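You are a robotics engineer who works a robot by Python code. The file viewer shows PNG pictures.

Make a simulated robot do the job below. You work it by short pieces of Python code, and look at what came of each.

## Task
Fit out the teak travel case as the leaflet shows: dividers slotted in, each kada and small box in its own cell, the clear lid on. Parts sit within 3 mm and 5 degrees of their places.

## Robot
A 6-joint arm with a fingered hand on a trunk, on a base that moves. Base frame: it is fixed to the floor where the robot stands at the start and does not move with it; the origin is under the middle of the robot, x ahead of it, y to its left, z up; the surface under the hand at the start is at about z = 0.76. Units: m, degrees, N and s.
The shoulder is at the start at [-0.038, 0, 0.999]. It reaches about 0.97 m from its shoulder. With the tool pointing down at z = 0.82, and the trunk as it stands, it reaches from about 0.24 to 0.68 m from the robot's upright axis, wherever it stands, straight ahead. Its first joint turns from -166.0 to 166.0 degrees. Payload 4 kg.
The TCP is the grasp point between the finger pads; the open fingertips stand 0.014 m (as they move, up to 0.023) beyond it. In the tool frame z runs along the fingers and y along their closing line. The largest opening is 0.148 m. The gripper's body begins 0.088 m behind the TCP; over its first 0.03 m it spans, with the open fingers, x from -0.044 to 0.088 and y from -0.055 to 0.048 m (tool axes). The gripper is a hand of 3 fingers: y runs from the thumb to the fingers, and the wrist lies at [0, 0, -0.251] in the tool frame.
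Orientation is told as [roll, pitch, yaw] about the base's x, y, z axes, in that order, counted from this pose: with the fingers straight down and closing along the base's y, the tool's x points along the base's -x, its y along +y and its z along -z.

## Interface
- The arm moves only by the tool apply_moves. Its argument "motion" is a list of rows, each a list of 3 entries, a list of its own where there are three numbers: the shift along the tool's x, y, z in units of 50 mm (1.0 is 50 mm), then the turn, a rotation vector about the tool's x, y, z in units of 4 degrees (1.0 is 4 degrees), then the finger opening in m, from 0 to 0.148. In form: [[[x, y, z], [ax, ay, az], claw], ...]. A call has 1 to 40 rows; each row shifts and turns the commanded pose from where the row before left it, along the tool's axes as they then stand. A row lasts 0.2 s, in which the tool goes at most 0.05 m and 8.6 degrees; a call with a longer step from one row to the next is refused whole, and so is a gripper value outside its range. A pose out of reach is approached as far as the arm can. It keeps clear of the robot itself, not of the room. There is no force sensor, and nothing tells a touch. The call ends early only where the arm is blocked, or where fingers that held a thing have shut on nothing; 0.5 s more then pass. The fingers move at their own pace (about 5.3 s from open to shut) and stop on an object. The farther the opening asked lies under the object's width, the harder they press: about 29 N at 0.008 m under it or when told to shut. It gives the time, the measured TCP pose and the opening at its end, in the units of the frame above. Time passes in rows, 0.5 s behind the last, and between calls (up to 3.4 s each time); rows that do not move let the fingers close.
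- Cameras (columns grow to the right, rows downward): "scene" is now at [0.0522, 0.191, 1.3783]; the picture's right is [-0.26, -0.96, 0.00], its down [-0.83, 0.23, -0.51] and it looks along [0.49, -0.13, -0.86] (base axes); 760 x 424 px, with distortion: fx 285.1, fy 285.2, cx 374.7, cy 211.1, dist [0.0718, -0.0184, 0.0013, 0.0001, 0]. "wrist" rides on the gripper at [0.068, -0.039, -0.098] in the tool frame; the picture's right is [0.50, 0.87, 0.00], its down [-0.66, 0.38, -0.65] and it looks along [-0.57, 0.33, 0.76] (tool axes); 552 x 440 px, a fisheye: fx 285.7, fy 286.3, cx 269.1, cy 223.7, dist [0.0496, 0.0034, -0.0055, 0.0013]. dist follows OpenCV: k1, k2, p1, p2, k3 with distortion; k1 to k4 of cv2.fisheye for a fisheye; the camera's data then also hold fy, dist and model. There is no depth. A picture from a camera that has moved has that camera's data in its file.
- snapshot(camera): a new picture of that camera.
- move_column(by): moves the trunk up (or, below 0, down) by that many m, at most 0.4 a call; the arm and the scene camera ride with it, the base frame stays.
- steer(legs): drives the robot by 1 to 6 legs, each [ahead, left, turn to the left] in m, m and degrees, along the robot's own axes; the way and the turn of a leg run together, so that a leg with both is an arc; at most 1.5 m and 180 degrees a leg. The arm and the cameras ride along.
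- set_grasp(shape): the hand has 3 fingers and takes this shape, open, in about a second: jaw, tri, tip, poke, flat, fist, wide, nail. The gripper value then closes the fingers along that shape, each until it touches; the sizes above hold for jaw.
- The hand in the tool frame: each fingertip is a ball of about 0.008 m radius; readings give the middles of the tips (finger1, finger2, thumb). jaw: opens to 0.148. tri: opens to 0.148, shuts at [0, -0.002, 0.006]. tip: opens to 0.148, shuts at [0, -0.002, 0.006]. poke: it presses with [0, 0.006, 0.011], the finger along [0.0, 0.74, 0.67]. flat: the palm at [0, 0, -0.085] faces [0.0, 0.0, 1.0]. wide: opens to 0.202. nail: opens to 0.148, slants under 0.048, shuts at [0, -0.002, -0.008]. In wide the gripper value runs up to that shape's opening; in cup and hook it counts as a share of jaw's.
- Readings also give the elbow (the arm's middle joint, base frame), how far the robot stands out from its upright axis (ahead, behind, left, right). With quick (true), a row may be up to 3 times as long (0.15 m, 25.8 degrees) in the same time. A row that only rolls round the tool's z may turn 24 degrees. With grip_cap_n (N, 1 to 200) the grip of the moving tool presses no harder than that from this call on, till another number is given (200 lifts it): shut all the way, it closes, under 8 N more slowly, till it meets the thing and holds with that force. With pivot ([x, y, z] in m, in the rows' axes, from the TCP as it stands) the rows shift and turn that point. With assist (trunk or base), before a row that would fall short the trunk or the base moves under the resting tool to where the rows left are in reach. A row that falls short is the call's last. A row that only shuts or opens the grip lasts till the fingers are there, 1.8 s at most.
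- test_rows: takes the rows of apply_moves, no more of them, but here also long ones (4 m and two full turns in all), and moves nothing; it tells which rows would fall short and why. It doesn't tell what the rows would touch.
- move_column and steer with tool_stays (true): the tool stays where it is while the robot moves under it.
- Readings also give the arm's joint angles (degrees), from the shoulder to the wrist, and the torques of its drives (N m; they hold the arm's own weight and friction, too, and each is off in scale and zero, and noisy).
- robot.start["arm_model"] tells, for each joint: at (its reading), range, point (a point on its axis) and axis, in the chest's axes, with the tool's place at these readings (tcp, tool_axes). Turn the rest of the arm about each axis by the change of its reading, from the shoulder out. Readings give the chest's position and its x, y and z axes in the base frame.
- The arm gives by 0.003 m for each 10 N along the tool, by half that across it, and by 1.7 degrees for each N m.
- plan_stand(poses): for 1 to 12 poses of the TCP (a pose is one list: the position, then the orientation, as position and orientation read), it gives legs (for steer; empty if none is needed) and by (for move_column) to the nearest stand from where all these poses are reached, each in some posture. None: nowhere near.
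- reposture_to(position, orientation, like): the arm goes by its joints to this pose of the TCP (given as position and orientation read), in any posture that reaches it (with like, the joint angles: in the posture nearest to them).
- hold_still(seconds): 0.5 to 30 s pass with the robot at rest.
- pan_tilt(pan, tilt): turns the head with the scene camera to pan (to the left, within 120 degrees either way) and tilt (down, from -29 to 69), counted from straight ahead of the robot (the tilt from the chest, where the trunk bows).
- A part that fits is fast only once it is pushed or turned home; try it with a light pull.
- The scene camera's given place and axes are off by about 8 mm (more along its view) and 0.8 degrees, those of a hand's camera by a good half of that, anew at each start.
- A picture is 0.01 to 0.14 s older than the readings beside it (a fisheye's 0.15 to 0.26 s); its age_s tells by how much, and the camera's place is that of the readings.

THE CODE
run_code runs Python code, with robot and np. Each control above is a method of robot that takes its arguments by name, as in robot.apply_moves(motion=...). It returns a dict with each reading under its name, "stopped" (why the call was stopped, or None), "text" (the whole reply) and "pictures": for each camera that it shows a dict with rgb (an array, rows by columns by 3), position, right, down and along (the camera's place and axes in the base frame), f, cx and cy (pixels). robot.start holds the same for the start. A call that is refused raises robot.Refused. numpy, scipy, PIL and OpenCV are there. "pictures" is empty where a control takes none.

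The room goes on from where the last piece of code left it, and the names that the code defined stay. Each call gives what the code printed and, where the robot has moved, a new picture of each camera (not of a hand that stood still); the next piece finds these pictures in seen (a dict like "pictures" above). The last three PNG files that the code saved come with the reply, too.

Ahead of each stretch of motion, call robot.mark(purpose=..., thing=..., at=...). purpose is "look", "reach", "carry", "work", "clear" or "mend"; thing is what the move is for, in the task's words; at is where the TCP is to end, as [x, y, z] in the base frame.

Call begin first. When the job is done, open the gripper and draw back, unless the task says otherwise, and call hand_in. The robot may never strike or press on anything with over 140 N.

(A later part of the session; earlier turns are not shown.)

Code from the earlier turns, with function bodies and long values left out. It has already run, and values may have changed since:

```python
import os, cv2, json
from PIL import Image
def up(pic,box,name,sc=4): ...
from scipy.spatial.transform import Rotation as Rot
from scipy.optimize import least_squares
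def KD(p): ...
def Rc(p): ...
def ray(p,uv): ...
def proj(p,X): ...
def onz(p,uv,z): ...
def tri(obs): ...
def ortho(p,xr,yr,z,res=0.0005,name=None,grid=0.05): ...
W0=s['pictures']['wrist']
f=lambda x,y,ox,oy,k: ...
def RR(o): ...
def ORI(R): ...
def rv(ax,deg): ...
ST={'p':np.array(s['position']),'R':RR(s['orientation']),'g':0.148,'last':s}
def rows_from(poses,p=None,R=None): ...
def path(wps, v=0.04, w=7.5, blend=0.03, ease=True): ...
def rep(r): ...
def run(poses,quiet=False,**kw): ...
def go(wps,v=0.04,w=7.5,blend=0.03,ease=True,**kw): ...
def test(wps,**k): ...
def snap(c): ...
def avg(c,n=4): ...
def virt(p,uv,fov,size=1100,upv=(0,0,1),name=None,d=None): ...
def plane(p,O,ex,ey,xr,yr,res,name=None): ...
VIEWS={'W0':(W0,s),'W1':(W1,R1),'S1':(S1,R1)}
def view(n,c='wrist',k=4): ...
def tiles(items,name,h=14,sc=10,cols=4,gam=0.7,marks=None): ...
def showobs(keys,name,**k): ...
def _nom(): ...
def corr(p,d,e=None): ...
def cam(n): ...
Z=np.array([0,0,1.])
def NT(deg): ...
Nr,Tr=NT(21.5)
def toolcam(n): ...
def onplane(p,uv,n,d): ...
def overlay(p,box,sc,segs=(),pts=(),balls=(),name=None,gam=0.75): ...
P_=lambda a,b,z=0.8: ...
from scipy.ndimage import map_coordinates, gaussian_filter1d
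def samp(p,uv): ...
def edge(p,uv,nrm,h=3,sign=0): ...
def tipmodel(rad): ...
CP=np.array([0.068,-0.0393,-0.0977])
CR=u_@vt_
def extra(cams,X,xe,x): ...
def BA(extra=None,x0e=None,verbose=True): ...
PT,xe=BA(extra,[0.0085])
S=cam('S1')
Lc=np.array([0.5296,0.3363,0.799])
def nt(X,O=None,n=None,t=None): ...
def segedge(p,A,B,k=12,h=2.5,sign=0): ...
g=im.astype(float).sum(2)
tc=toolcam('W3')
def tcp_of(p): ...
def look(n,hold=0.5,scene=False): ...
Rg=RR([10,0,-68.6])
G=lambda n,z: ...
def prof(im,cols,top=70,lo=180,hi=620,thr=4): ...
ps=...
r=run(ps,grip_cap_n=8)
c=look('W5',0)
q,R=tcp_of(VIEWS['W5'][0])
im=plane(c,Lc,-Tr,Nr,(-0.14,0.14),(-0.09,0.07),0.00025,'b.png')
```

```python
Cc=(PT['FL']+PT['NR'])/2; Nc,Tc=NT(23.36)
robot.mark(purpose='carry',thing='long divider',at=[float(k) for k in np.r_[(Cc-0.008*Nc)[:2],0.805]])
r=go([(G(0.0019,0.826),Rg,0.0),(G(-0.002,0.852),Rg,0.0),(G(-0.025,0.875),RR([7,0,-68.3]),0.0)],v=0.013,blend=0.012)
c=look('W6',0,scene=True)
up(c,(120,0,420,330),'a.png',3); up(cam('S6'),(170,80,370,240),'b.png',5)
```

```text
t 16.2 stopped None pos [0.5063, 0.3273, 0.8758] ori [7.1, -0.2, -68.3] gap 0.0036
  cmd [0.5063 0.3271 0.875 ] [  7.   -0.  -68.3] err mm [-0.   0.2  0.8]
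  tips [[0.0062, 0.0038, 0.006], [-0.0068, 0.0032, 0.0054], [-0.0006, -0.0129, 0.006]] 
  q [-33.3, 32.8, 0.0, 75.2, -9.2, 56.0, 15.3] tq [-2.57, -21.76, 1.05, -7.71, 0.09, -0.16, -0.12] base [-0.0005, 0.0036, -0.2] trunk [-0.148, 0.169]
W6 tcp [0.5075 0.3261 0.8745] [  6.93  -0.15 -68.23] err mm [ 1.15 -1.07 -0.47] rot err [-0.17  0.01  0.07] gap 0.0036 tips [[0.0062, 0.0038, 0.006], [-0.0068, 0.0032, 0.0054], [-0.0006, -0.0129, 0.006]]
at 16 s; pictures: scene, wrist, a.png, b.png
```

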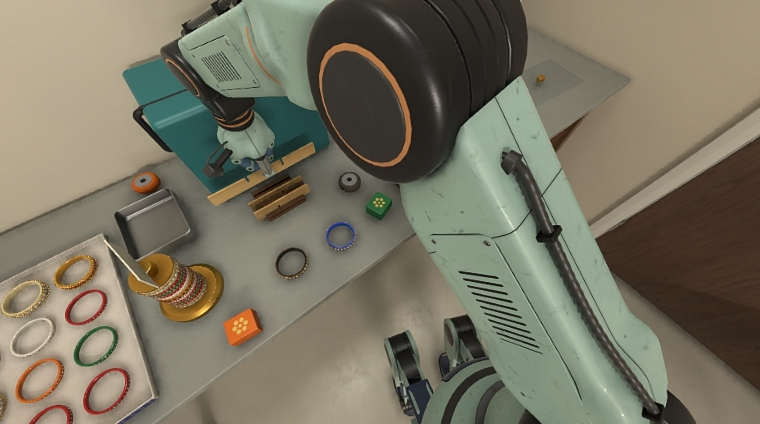

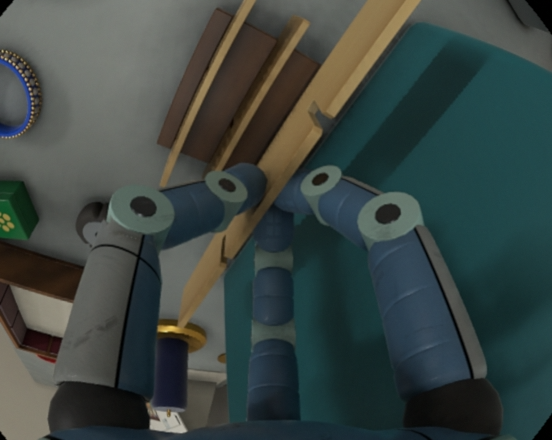

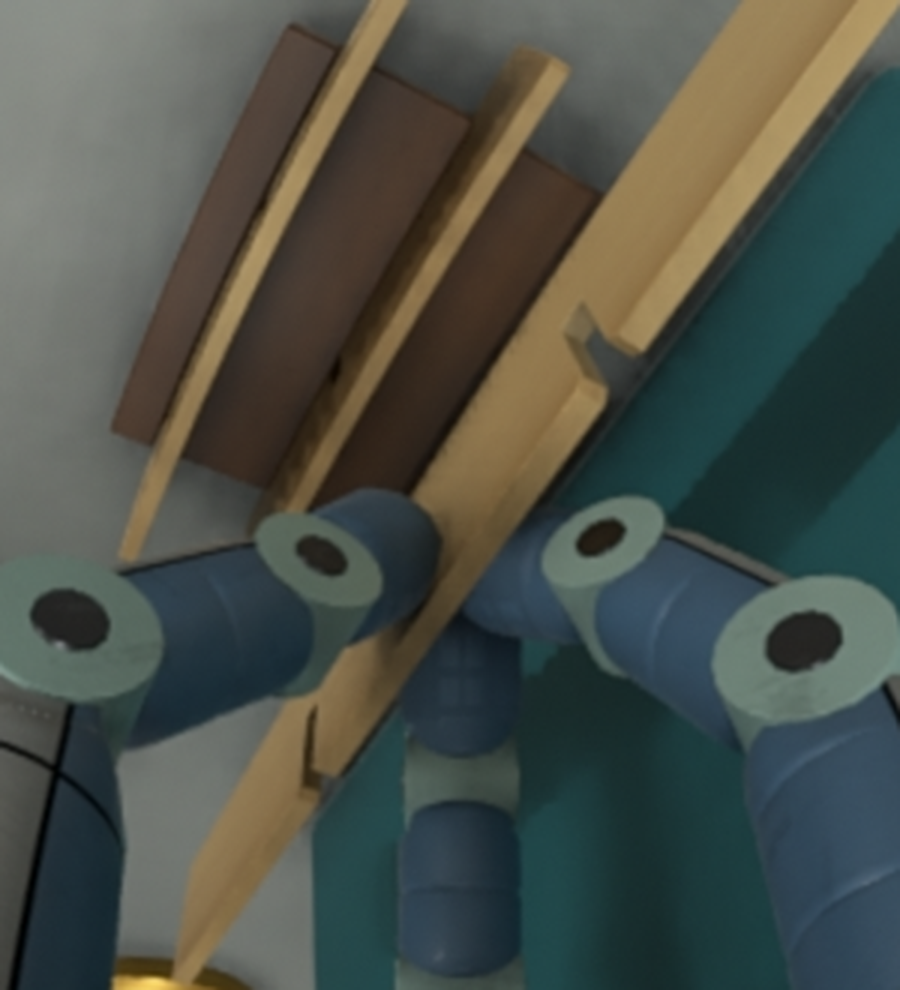

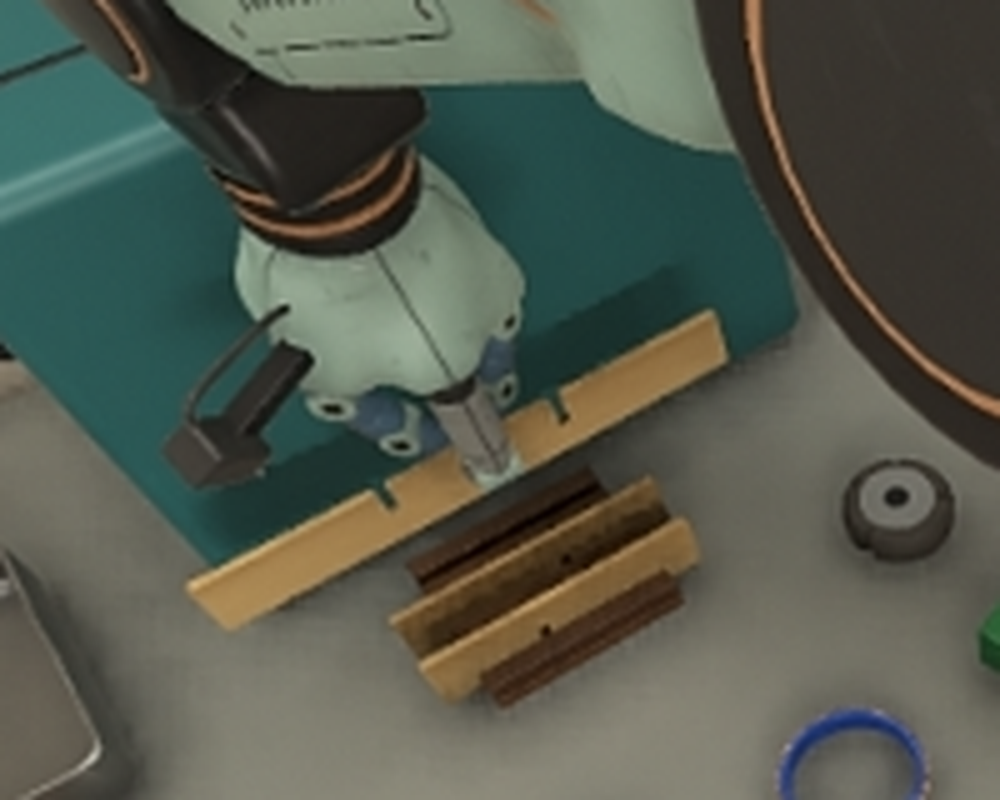

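```python
Rd=rv([1,0,0],9.0); pd=np.array([-0.0012,-0.0025,-0.0003])   # divider top centre and axes in the tool frame
print((RR([10,0,-68.6])@Rd)[:,2])
tc=toolcam('W6')
plane(tc,pd-Rd[:,1]*0.002,-Rd[:,0],-Rd[:,2],(-0.14,0.14),(-0.06,0.02),0.0002,'a.png')
ims=[plane(cam(n),np.r_[Cc[:2],0.804],-Tc,Nc,(-0.14,0.14),(-0.085,0.085),0.00025) for n in('W0','W2')]
for im,nm in zip(ims,'bc'): Image.fromarray((255*(im/255.)**.6).astype(np.uint8)).save(nm+'.png')
```

```text
[ 0.0162  0.0064 -0.9998]
at 16 s; pictures: a.png, b.png, c.png
```

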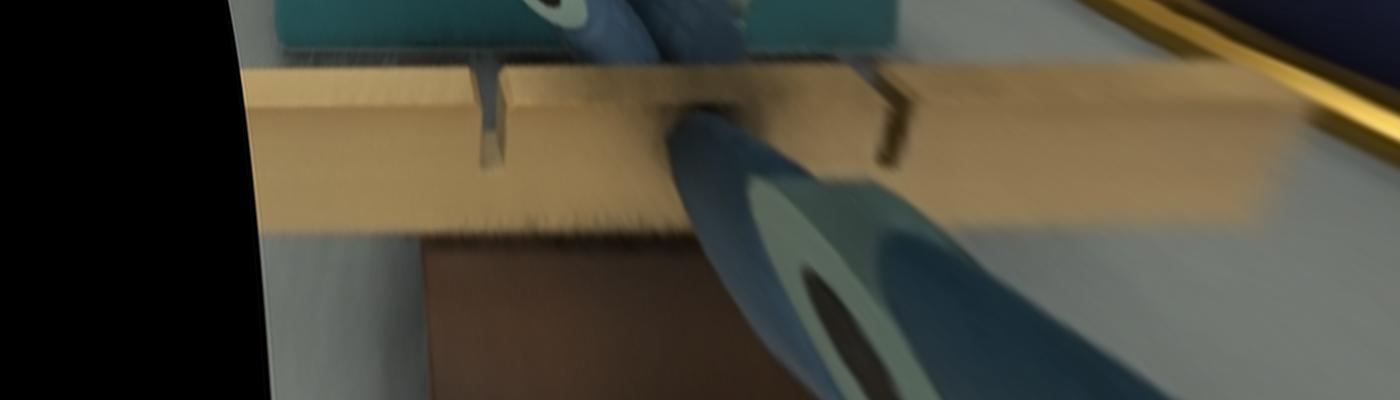

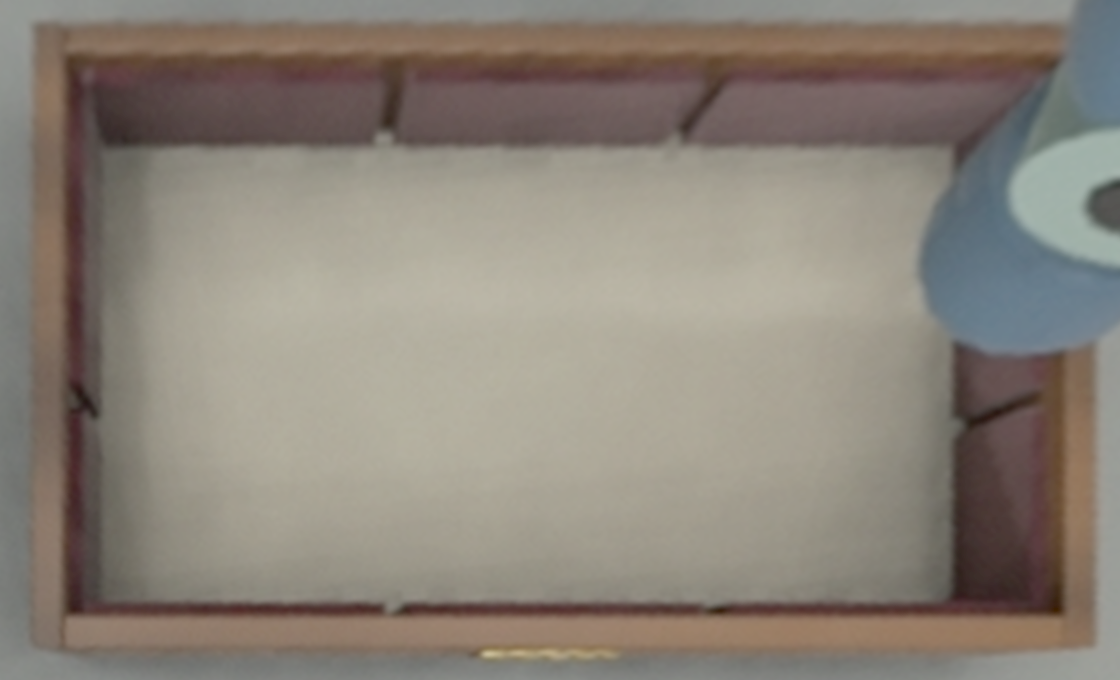

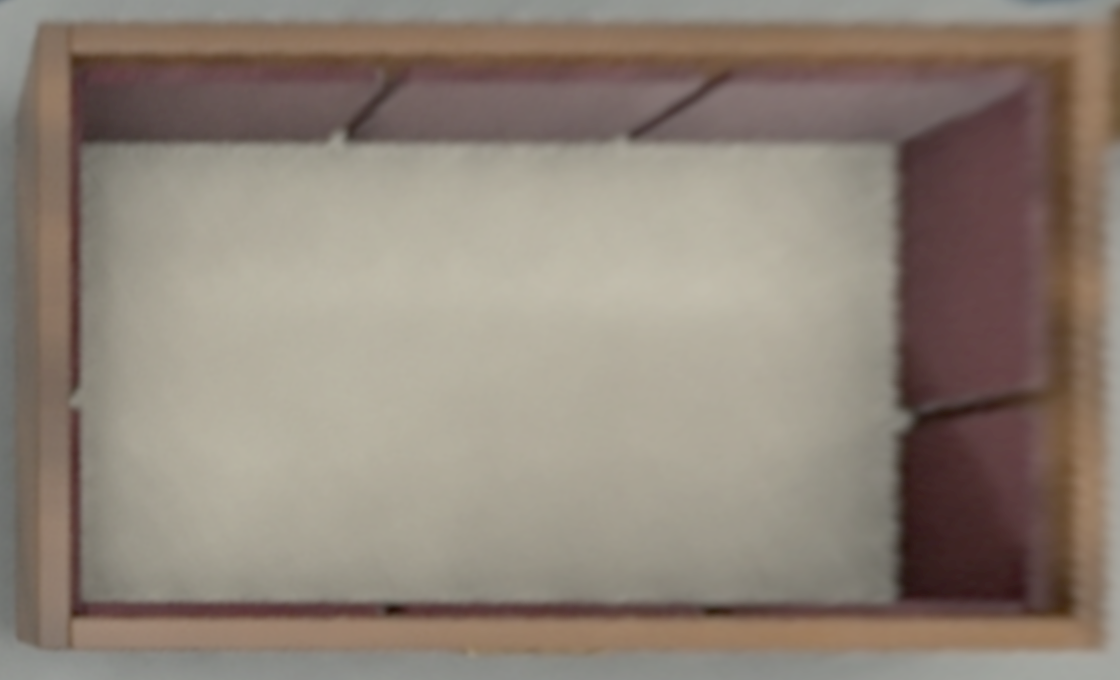

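```python
def fitedges(model,x0,prior,iters=(4,2.5,1.5,1.5),thr=2.0,sig=0.3,pts=None,verbose=True):
    # model(x) -> list of (cam, A, B, k, sign); prior(x) -> residuals ; pts(x) -> more residuals
    x=np.array(x0,float)
    for h in iters:
        E=[]
        for p,A,B,k,sg in model(x):
            e,m=segedge(p,np.array(A),np.array(B),k,h,sg); H_,W_=p['rgb'].shape[:2]
            ok=(m>thr)&(e[:,0]>2)&(e[:,1]>2)&(e[:,0]<W_-3)&(e[:,1]<H_-3)
            if 'mask' in p: ok&=~p['mask'][np.clip(e[:,1].round().astype(int),0,H_-1),np.clip(e[:,0].round().astype(int),0,W_-1)]
            E.append((ray(p,e[ok])@Rc(p).T) if ok.any() else np.zeros((0,3)))
        def parts(x):
            r=[]
            for (p,A,B,k,sg),d in zip(model(x),E):
                n=np.cross(A-p['position'],B-p['position']); n/=np.linalg.norm(n); r.append(d@(Rc(p)@n)*p['f'])
            return r
        def res(x): return np.concatenate([q/sig/max(1,np.sqrt(len(q)/4)) for q in parts(x)]+[np.atleast_1d(prior(x))]+([pts(x)] if pts else []))
        o=least_squares(res,x,x_scale=.001,loss='soft_l1',f_scale=1.); x=o.x
    sd=np.sqrt(np.diag(np.linalg.pinv(o.jac.T@o.jac)))
    if verbose: print('cost %.1f'%o.cost,' '.join('%d:%.2f/%.2f'%(len(q),np.median(q),q.std()) if len(q) else '-' for q in parts(x)))
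    return x,sd
def handmask(p):
    m=np.zeros(p['rgb'].shape[:2],np.uint8)
    for a,b,w in(((85,440),(105,260),50),((105,260),(140,208),42),((140,212),(226,192),32),((226,192),(246,183),24),((300,192),(322,188),26),((322,192),(388,215),32),((388,215),(420,270),42),((420,270),(455,440),50),((273,215),(273,440),28)):
        cv2.line(m,a,b,1,2*w)
    return (m>0)|(cv2.dilate((p['rgb'].max(2)<6).astype(np.uint8),np.ones((9,9),np.uint8))>0)&(np.hypot(*np.meshgrid(np.arange(552)-269,np.arange(440)-224))>290)
def divpose(x): return np.array(x[:3]),Rot.from_rotvec(x[3:6]).as_matrix()
DL=dict(L=0.245,H=0.040,t=0.004,s=0.0408,w=0.005,d=0.02)
def divsegs(p0,R,D,slots,col=(0,255,0)):
    F=lambda a,b,c:p0+R@np.array([a,b,c]); L,H,t=D['L']/2,D['H'],D['t']/2
    sg=[(F(-L,t,0),F(L,t,0),col),(F(-L,-t,0),F(L,-t,0),col),(F(-L,-t,H),F(L,-t,H),col),(F(-L,-t,0),F(-L,-t,H),col),(F(L,-t,0),F(L,-t,H),col),(F(-L,-t,0),F(-L,t,0),col),(F(L,-t,0),F(L,t,0),col)]
    for s_,z0,z1 in slots:
        for e in(-1,1): sg.append((F(s_+e*D['w']/2,-t,z0),F(s_+e*D['w']/2,-t,z1),col))
        sg.append((F(s_-D['w']/2,-t,z1),F(s_+D['w']/2,-t,z1),col))
    return sg
Rw=np.c_[Tr,Nr,-Z]
ims=[]
for n,z in(('W3',0.7995),('W4',0.8015)):
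    ims.append(overlay(cam(n),(170,0,420,300),3,divsegs(np.r_[(Lc-0.001*Nr)[:2],z],Rw,DL,[(-DL['s'],0,.02),(DL['s'],0,.02)])))
Image.fromarray(np.hstack(ims)).save('a.png')
overlay(toolcam('W6'),(160,0,440,340),4,divsegs(pd+[0,-0.001,0],rv([1,0,0],2),DL,[(-DL['s'],0,.02),(DL['s'],0,.02)]),name='b.png');
```

```text
at 16 s; pictures: a.png, b.png
```

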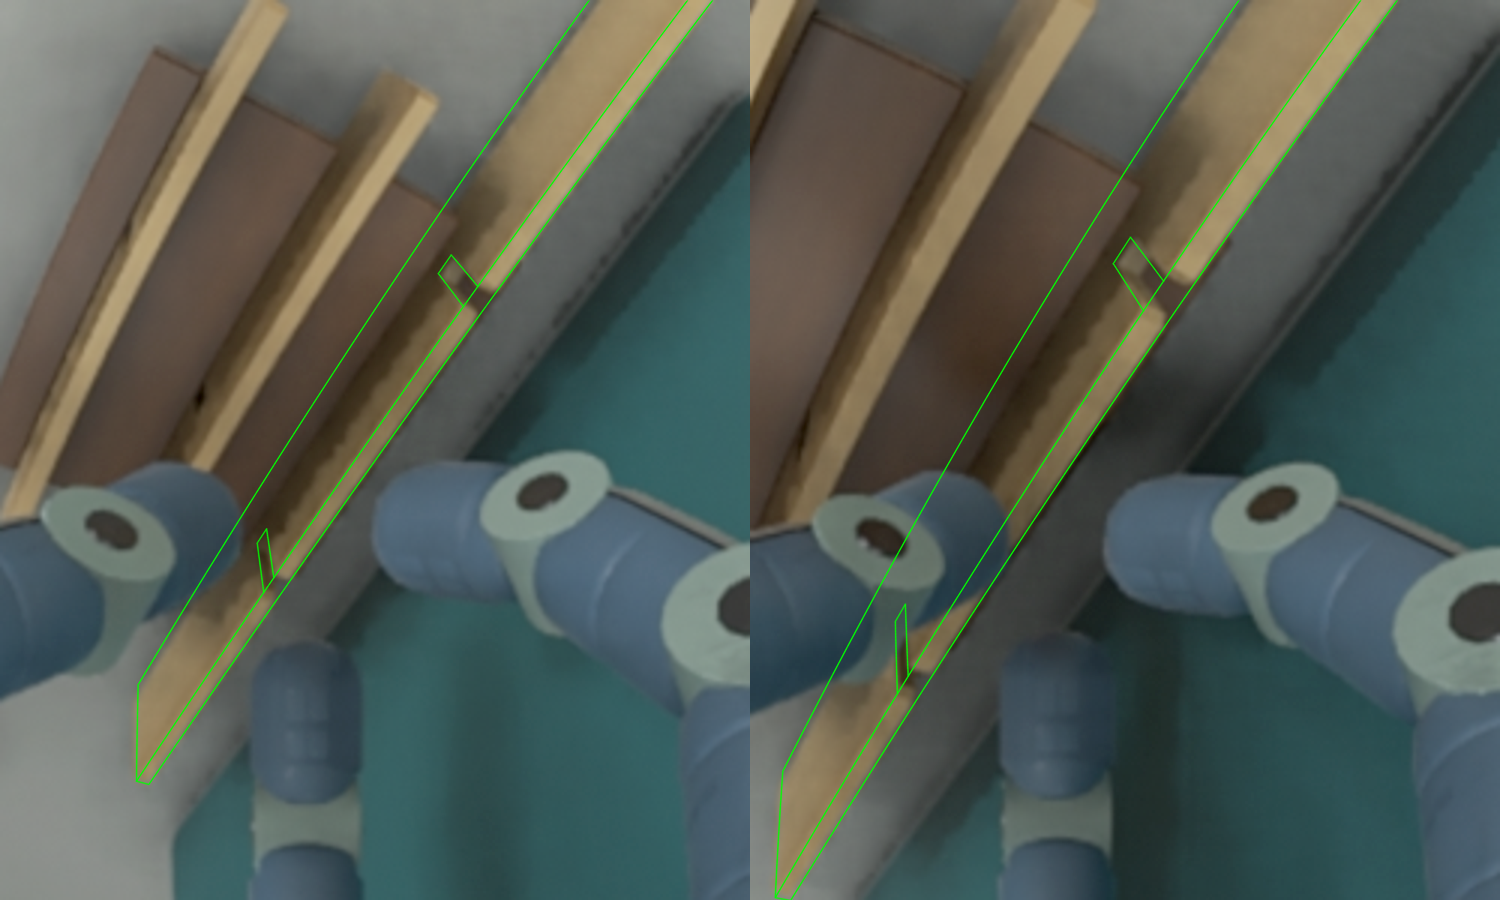

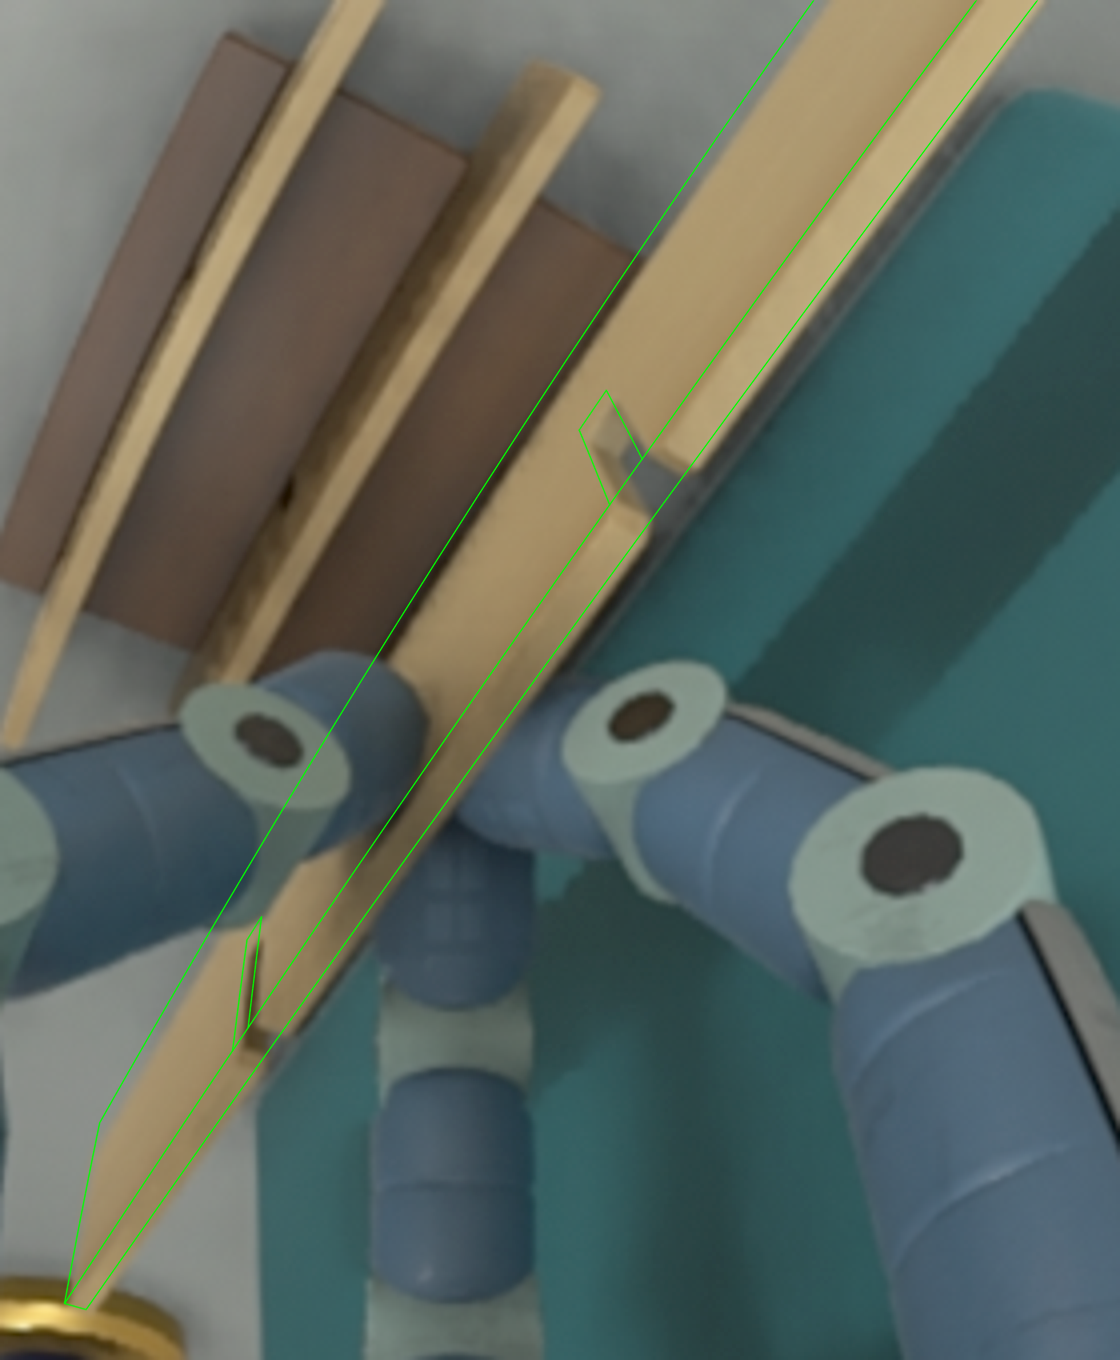

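```python
Rc0=RR([0,0,23.36-90])
C=lambda n,t,z: np.r_[(Cc+Nc*n+Tc*t)[:2],z]
r=go([(C(-0.005,0.17,0.885),Rc0,0.0),(C(-0.0115,0.0012,0.864),Rc0,0.0)],v=0.035,blend=0.08,grip_cap_n=16)
c=look('W7',scene=True)
up(c,(60,0,480,360),'a.png',3); up(cam('S7'),(350,60,530,220),'b.png',6)
```

```text
t 19.6 stopped None pos [0.5039, -0.0904, 0.8651] ori [0.0, 0.1, -66.5] gap 0.0034
  cmd [ 0.5033 -0.0896  0.864 ] [  0.     0.   -66.64] err mm [ 0.6 -0.8  1.1]
  tips [[0.0049, 0.0048, 0.0055], [-0.0053, 0.0032, 0.0051], [-0.0005, -0.0108, 0.0061]] 
  q [10.1, 23.7, 0.0, 90.5, 2.5, 54.7, -34.9] tq [-0.52, -20.14, 0.88, -6.41, 0.03, -0.1, -0.07] base [-0.0005, 0.0036, -0.2] trunk [-0.148, 0.169]
W7 tcp [ 0.5037 -0.0888  0.8642] [  0.01  -0.   -66.46] err mm [0.41 0.8  0.21] rot err [ 0.   -0.01  0.18] gap 0.0034 tips [[0.0049, 0.0048, 0.0055], [-0.0053, 0.0032, 0.0051], [-0.0005, -0.0108, 0.0061]]
at 20 s; pictures: scene, wrist, a.png, b.png
```

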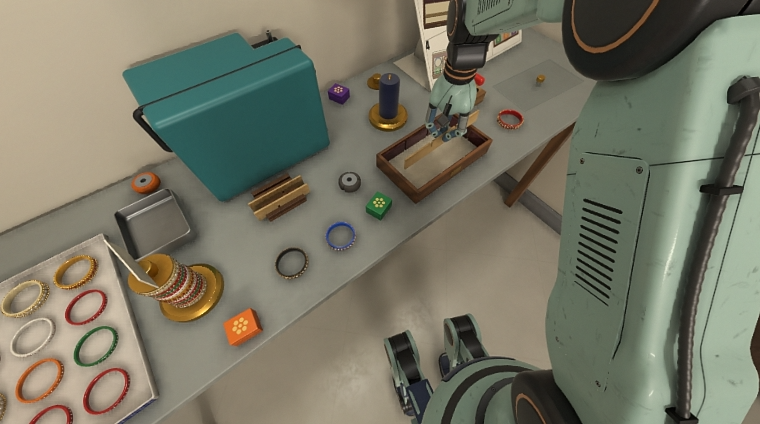

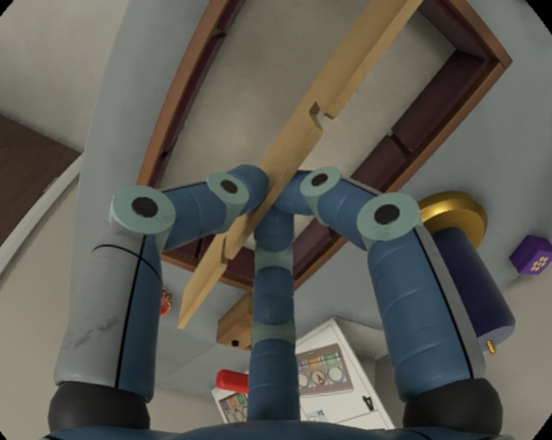

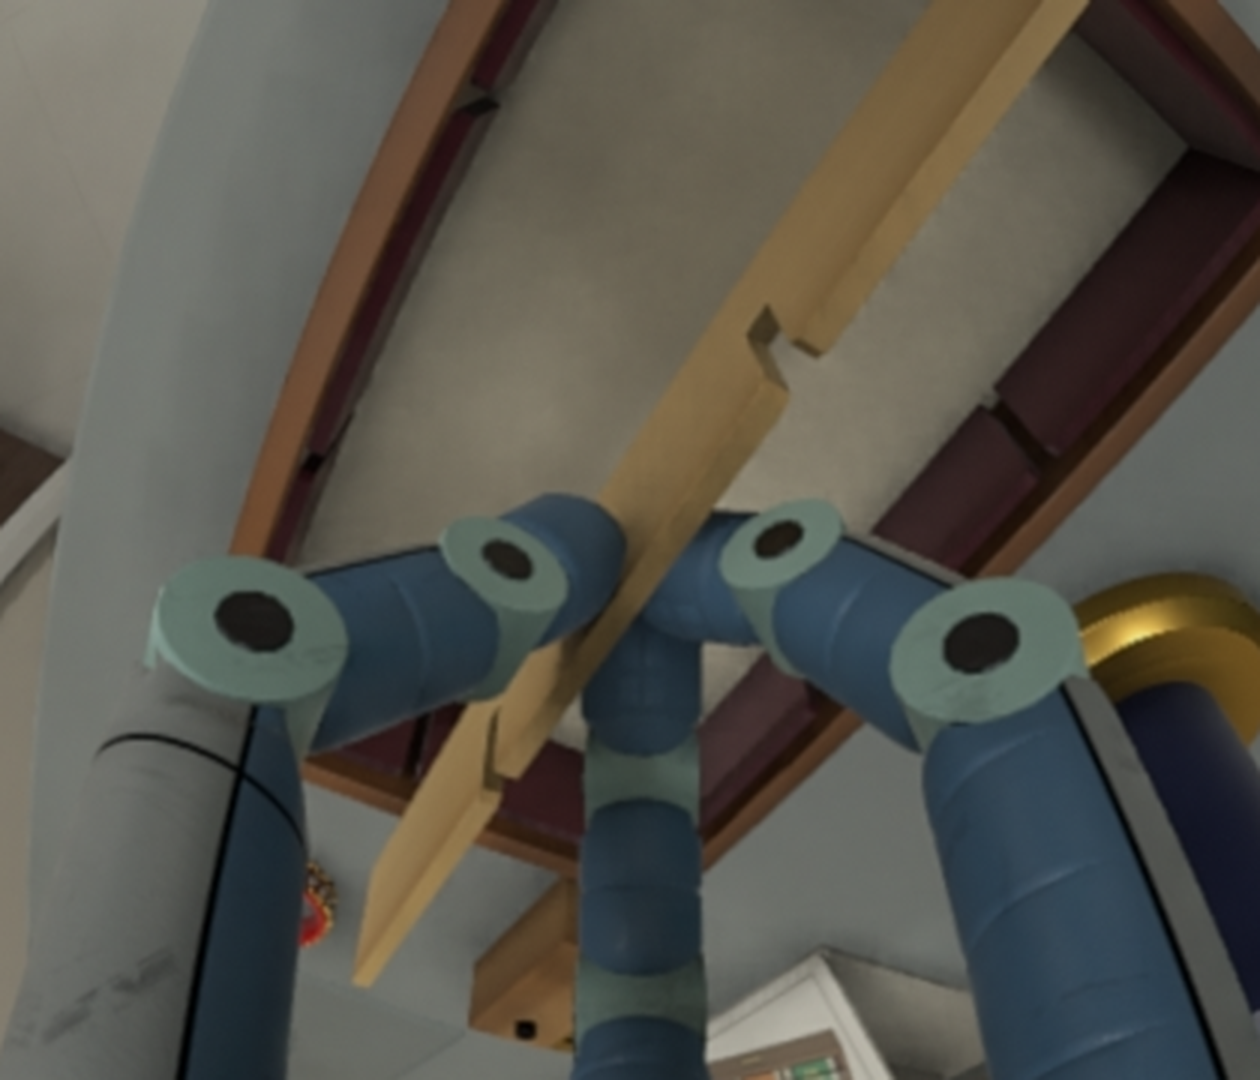

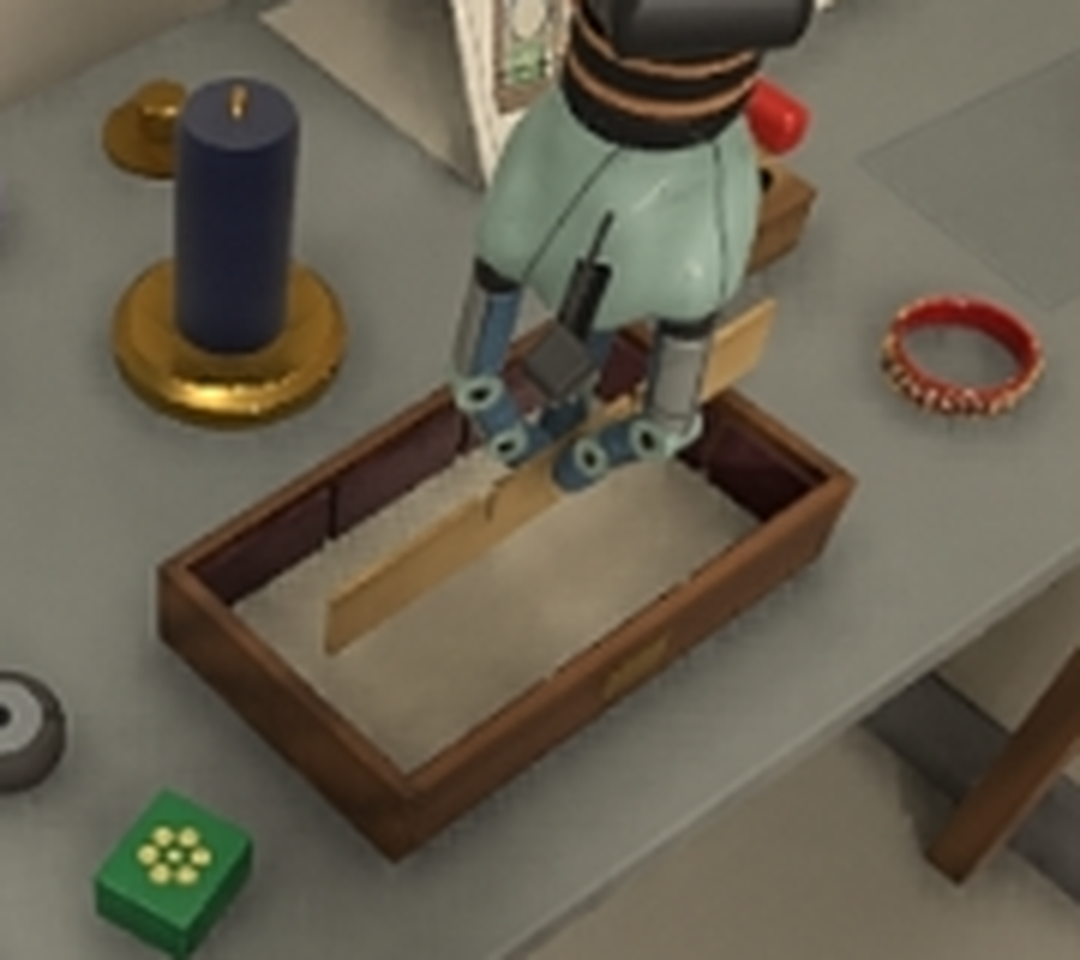

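```python
CD=dict(L=0.131,W=0.077,w=0.008,l=0.003,h1=0.004,hf=0.044,ht=0.049,ns=-0.0145,ts=0.0405,sw=0.0046)
def caseframe(x):  # offsets n,t,z and turns about n,t,z from the nominal case frame
    B=np.c_[Nc,Tc,Z]; return Cc+B@x[:3], B@Rot.from_rotvec(x[3:6]).as_matrix()
def casewire(x,D,col=(0,255,0)):
    O,B=caseframe(x); F=lambda *a:O+B@np.array(a); sg=[]
    def rect(a,b,z,c): 
        P=[F(a,b,z),F(-a,b,z),F(-a,-b,z),F(a,-b,z)]; sg.extend((P[i],P[(i+1)%4],c) for i in range(4))
    W,L=D['W'],D['L']; wi,li=W-D['w'],L-D['w']; wl,ll=wi-D['l'],li-D['l']
    rect(W,L,0,col); rect(wi,li,0,col); rect(wl,ll,-D['h1'],(0,200,255)); rect(wl,ll,-D['hf'],(0,200,255))
    for e in(-1,1):
        for s_ in(-1,1):
            a=D['ns']+e*D['sw']/2; sg.append((F(a,s_*ll,-D['h1']),F(a,s_*ll,-D['hf']),(255,255,0))); sg.append((F(a,s_*ll,-D['h1']),F(a,s_*li,-D['h1']),(255,255,0)))
            for k in(-1,1):
                b=k*D['ts']+e*D['sw']/2; sg.append((F(s_*wl,b,-D['h1']),F(s_*wl,b,-D['hf']),(255,255,0))); sg.append((F(s_*wl,b,-D['h1']),F(s_*wi,b,-D['h1']),(255,255,0)))
    return sg
def caseedges(p,x,D,floor=True):
    O,B=caseframe(x); F=lambda a:O+B@np.array(a); B0=np.c_[Nc,Tc,Z]; cc=B0.T@(p['position']-Cc); out=[]
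    for ax,half,oth,h0 in((0,D['W'],D['L'],.077),(1,D['L'],D['W'],.131)):
        for s_ in(-1,1):
            def seg(off,z,m):
                a=[0,0,z]; b=[0,0,z]; a[ax]=b[ax]=s_*(half-off); a[1-ax]=-(oth-m); b[1-ax]=oth-m; out.append((p,F(a),F(b),48 if ax==0 else 28,0))
            d=cc[ax]*s_
            if d<h0-0.003: seg(0,0,0.003)
            elif d>h0+0.03: seg(0,-D['ht'],0.003)
            if d>h0-0.05 : seg(D['w'],0,0.014)
            if floor and d<h0-0.05: seg(D['w']+D['l'],-D['hf'],0.016)
    return out
def bluemask(p,dil=5):
    a=p['rgb'].astype(int); m=((a[...,2]-a[...,0]>14)|(a[...,1]-a[...,0]>12)).astype(np.uint8); m=cv2.morphologyEx(m,cv2.MORPH_OPEN,np.ones((3,3),np.uint8))
    m|=(np.hypot(*np.meshgrid(np.arange(552)-275.5,np.arange(440)-219.5))>312).astype(np.uint8)
    return cv2.dilate(m,np.ones((2*dil+1,)*2,np.uint8))>0
def polymask(p,segs,dil=4):
    P=np.vstack([proj(p,np.linspace(a[0],a[1],30)) for a in segs]); m=np.zeros(p['rgb'].shape[:2],np.uint8)
    cv2.fillConvexPoly(m,cv2.convexHull(P.round().astype(np.int32)),1); return cv2.dilate(m,np.ones((2*dil+1,)*2,np.uint8))>0
CV={n:cam(n) for n in('W0','W1','W2','W7')}
for n,p in CV.items(): p['mask']=bluemask(p)
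dsg=divsegs(pd+[0,-0.001,0],rv([1,0,0],0),DL,[])
CV['W7']['mask']|=handmask(CV['W7'])|polymask(toolcam('W7'),dsg,5)
dk=['W','w','l','hf']
def Dof(x): D=dict(CD); D.update(zip(dk,x[24:])); return D
mod=lambda x:[e for i,p in enumerate(CV.values()) for e in caseedges(p,x[6*i:6*i+6],Dof(x))]
x0=np.r_[np.zeros(24),[CD[k] for k in dk]]; sg_=np.r_[np.tile([.002,.002,.002,.002,.002,.004],4),.002,.001,.001,.003]
x,sd=fitedges(mod,x0,lambda x:(x-x0)/sg_,iters=(3,2,1.5,1.2))
u=np.r_[[1000]*3,[57.3]*3]
for i,n in enumerate(CV): print(n,(x[6*i:6*i+6]*u).round(2),(sd[6*i:6*i+6]*u).round(2))
print(dict(zip(dk,(x[24:]*1000).round(2))),sd[24:]*1000); CD=Dof(x); CX={n:x[6*i:6*i+6] for i,n in enumerate(CV)}
overlay(CV['W7'],(120,0,530,310),4,casewire(CX['W7'],CD),name='a.png',gam=.6)
overlay(CV['W2'],(135,25,395,295),5,casewire(CX['W2'],CD),name='b.png',gam=.6)
overlay(CV['W0'],(60,10,340,180),5,casewire(CX['W0'],CD),name='c.png',gam=.6);
```

```text
cost 30.8 48:0.05/0.10 46:-0.05/0.16 48:-0.03/0.19 12:-0.02/0.04 15:0.05/0.30 28:-0.04/0.48 28:-0.00/0.24 8:-0.09/0.27 7:0.09/0.06 30:0.03/0.10 28:-0.07/0.11 28:0.38/0.31 27:-0.25/0.19 - - 47:-0.09/0.26 48:0.12/0.13 41:-0.02/0.11 47:-0.00/0.19 28:-0.05/0.11 28:0.01/0.25 28:0.03/0.17 28:-0.03/0.10 19:0.32/0.07 21:-0.34/0.13 29:0.06/0.12 26:-0.05/0.19 8:-0.01/0.08 - 9:-0.00/0.08 8:-0.01/0.07
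W0 [-0.08  0.31  0.66 -0.03  0.01 -0.02] [0.16 0.16 0.28 0.11 0.1  0.08]
W1 [ 0.01  0.07  0.65 -0.01  0.02 -0.12] [0.24 0.15 0.57 0.11 0.11 0.11]
W2 [-0.31  0.44  1.29  0.01 -0.01  0.  ] [0.12 0.13 0.28 0.09 0.1  0.06]
W7 [ 0.63  1.37 -0.04  0.05 -0.03 -0.12] [0.1  0.21 0.14 0.1  0.11 0.08]
{'W': np.float64(77.12), 'w': np.float64(7.84), 'l': np.float64(4.22), 'hf': np.float64(40.16)} [0.0869 0.0916 0.2302 0.4568]
at 20 s; pictures: a.png, b.png, c.png
```

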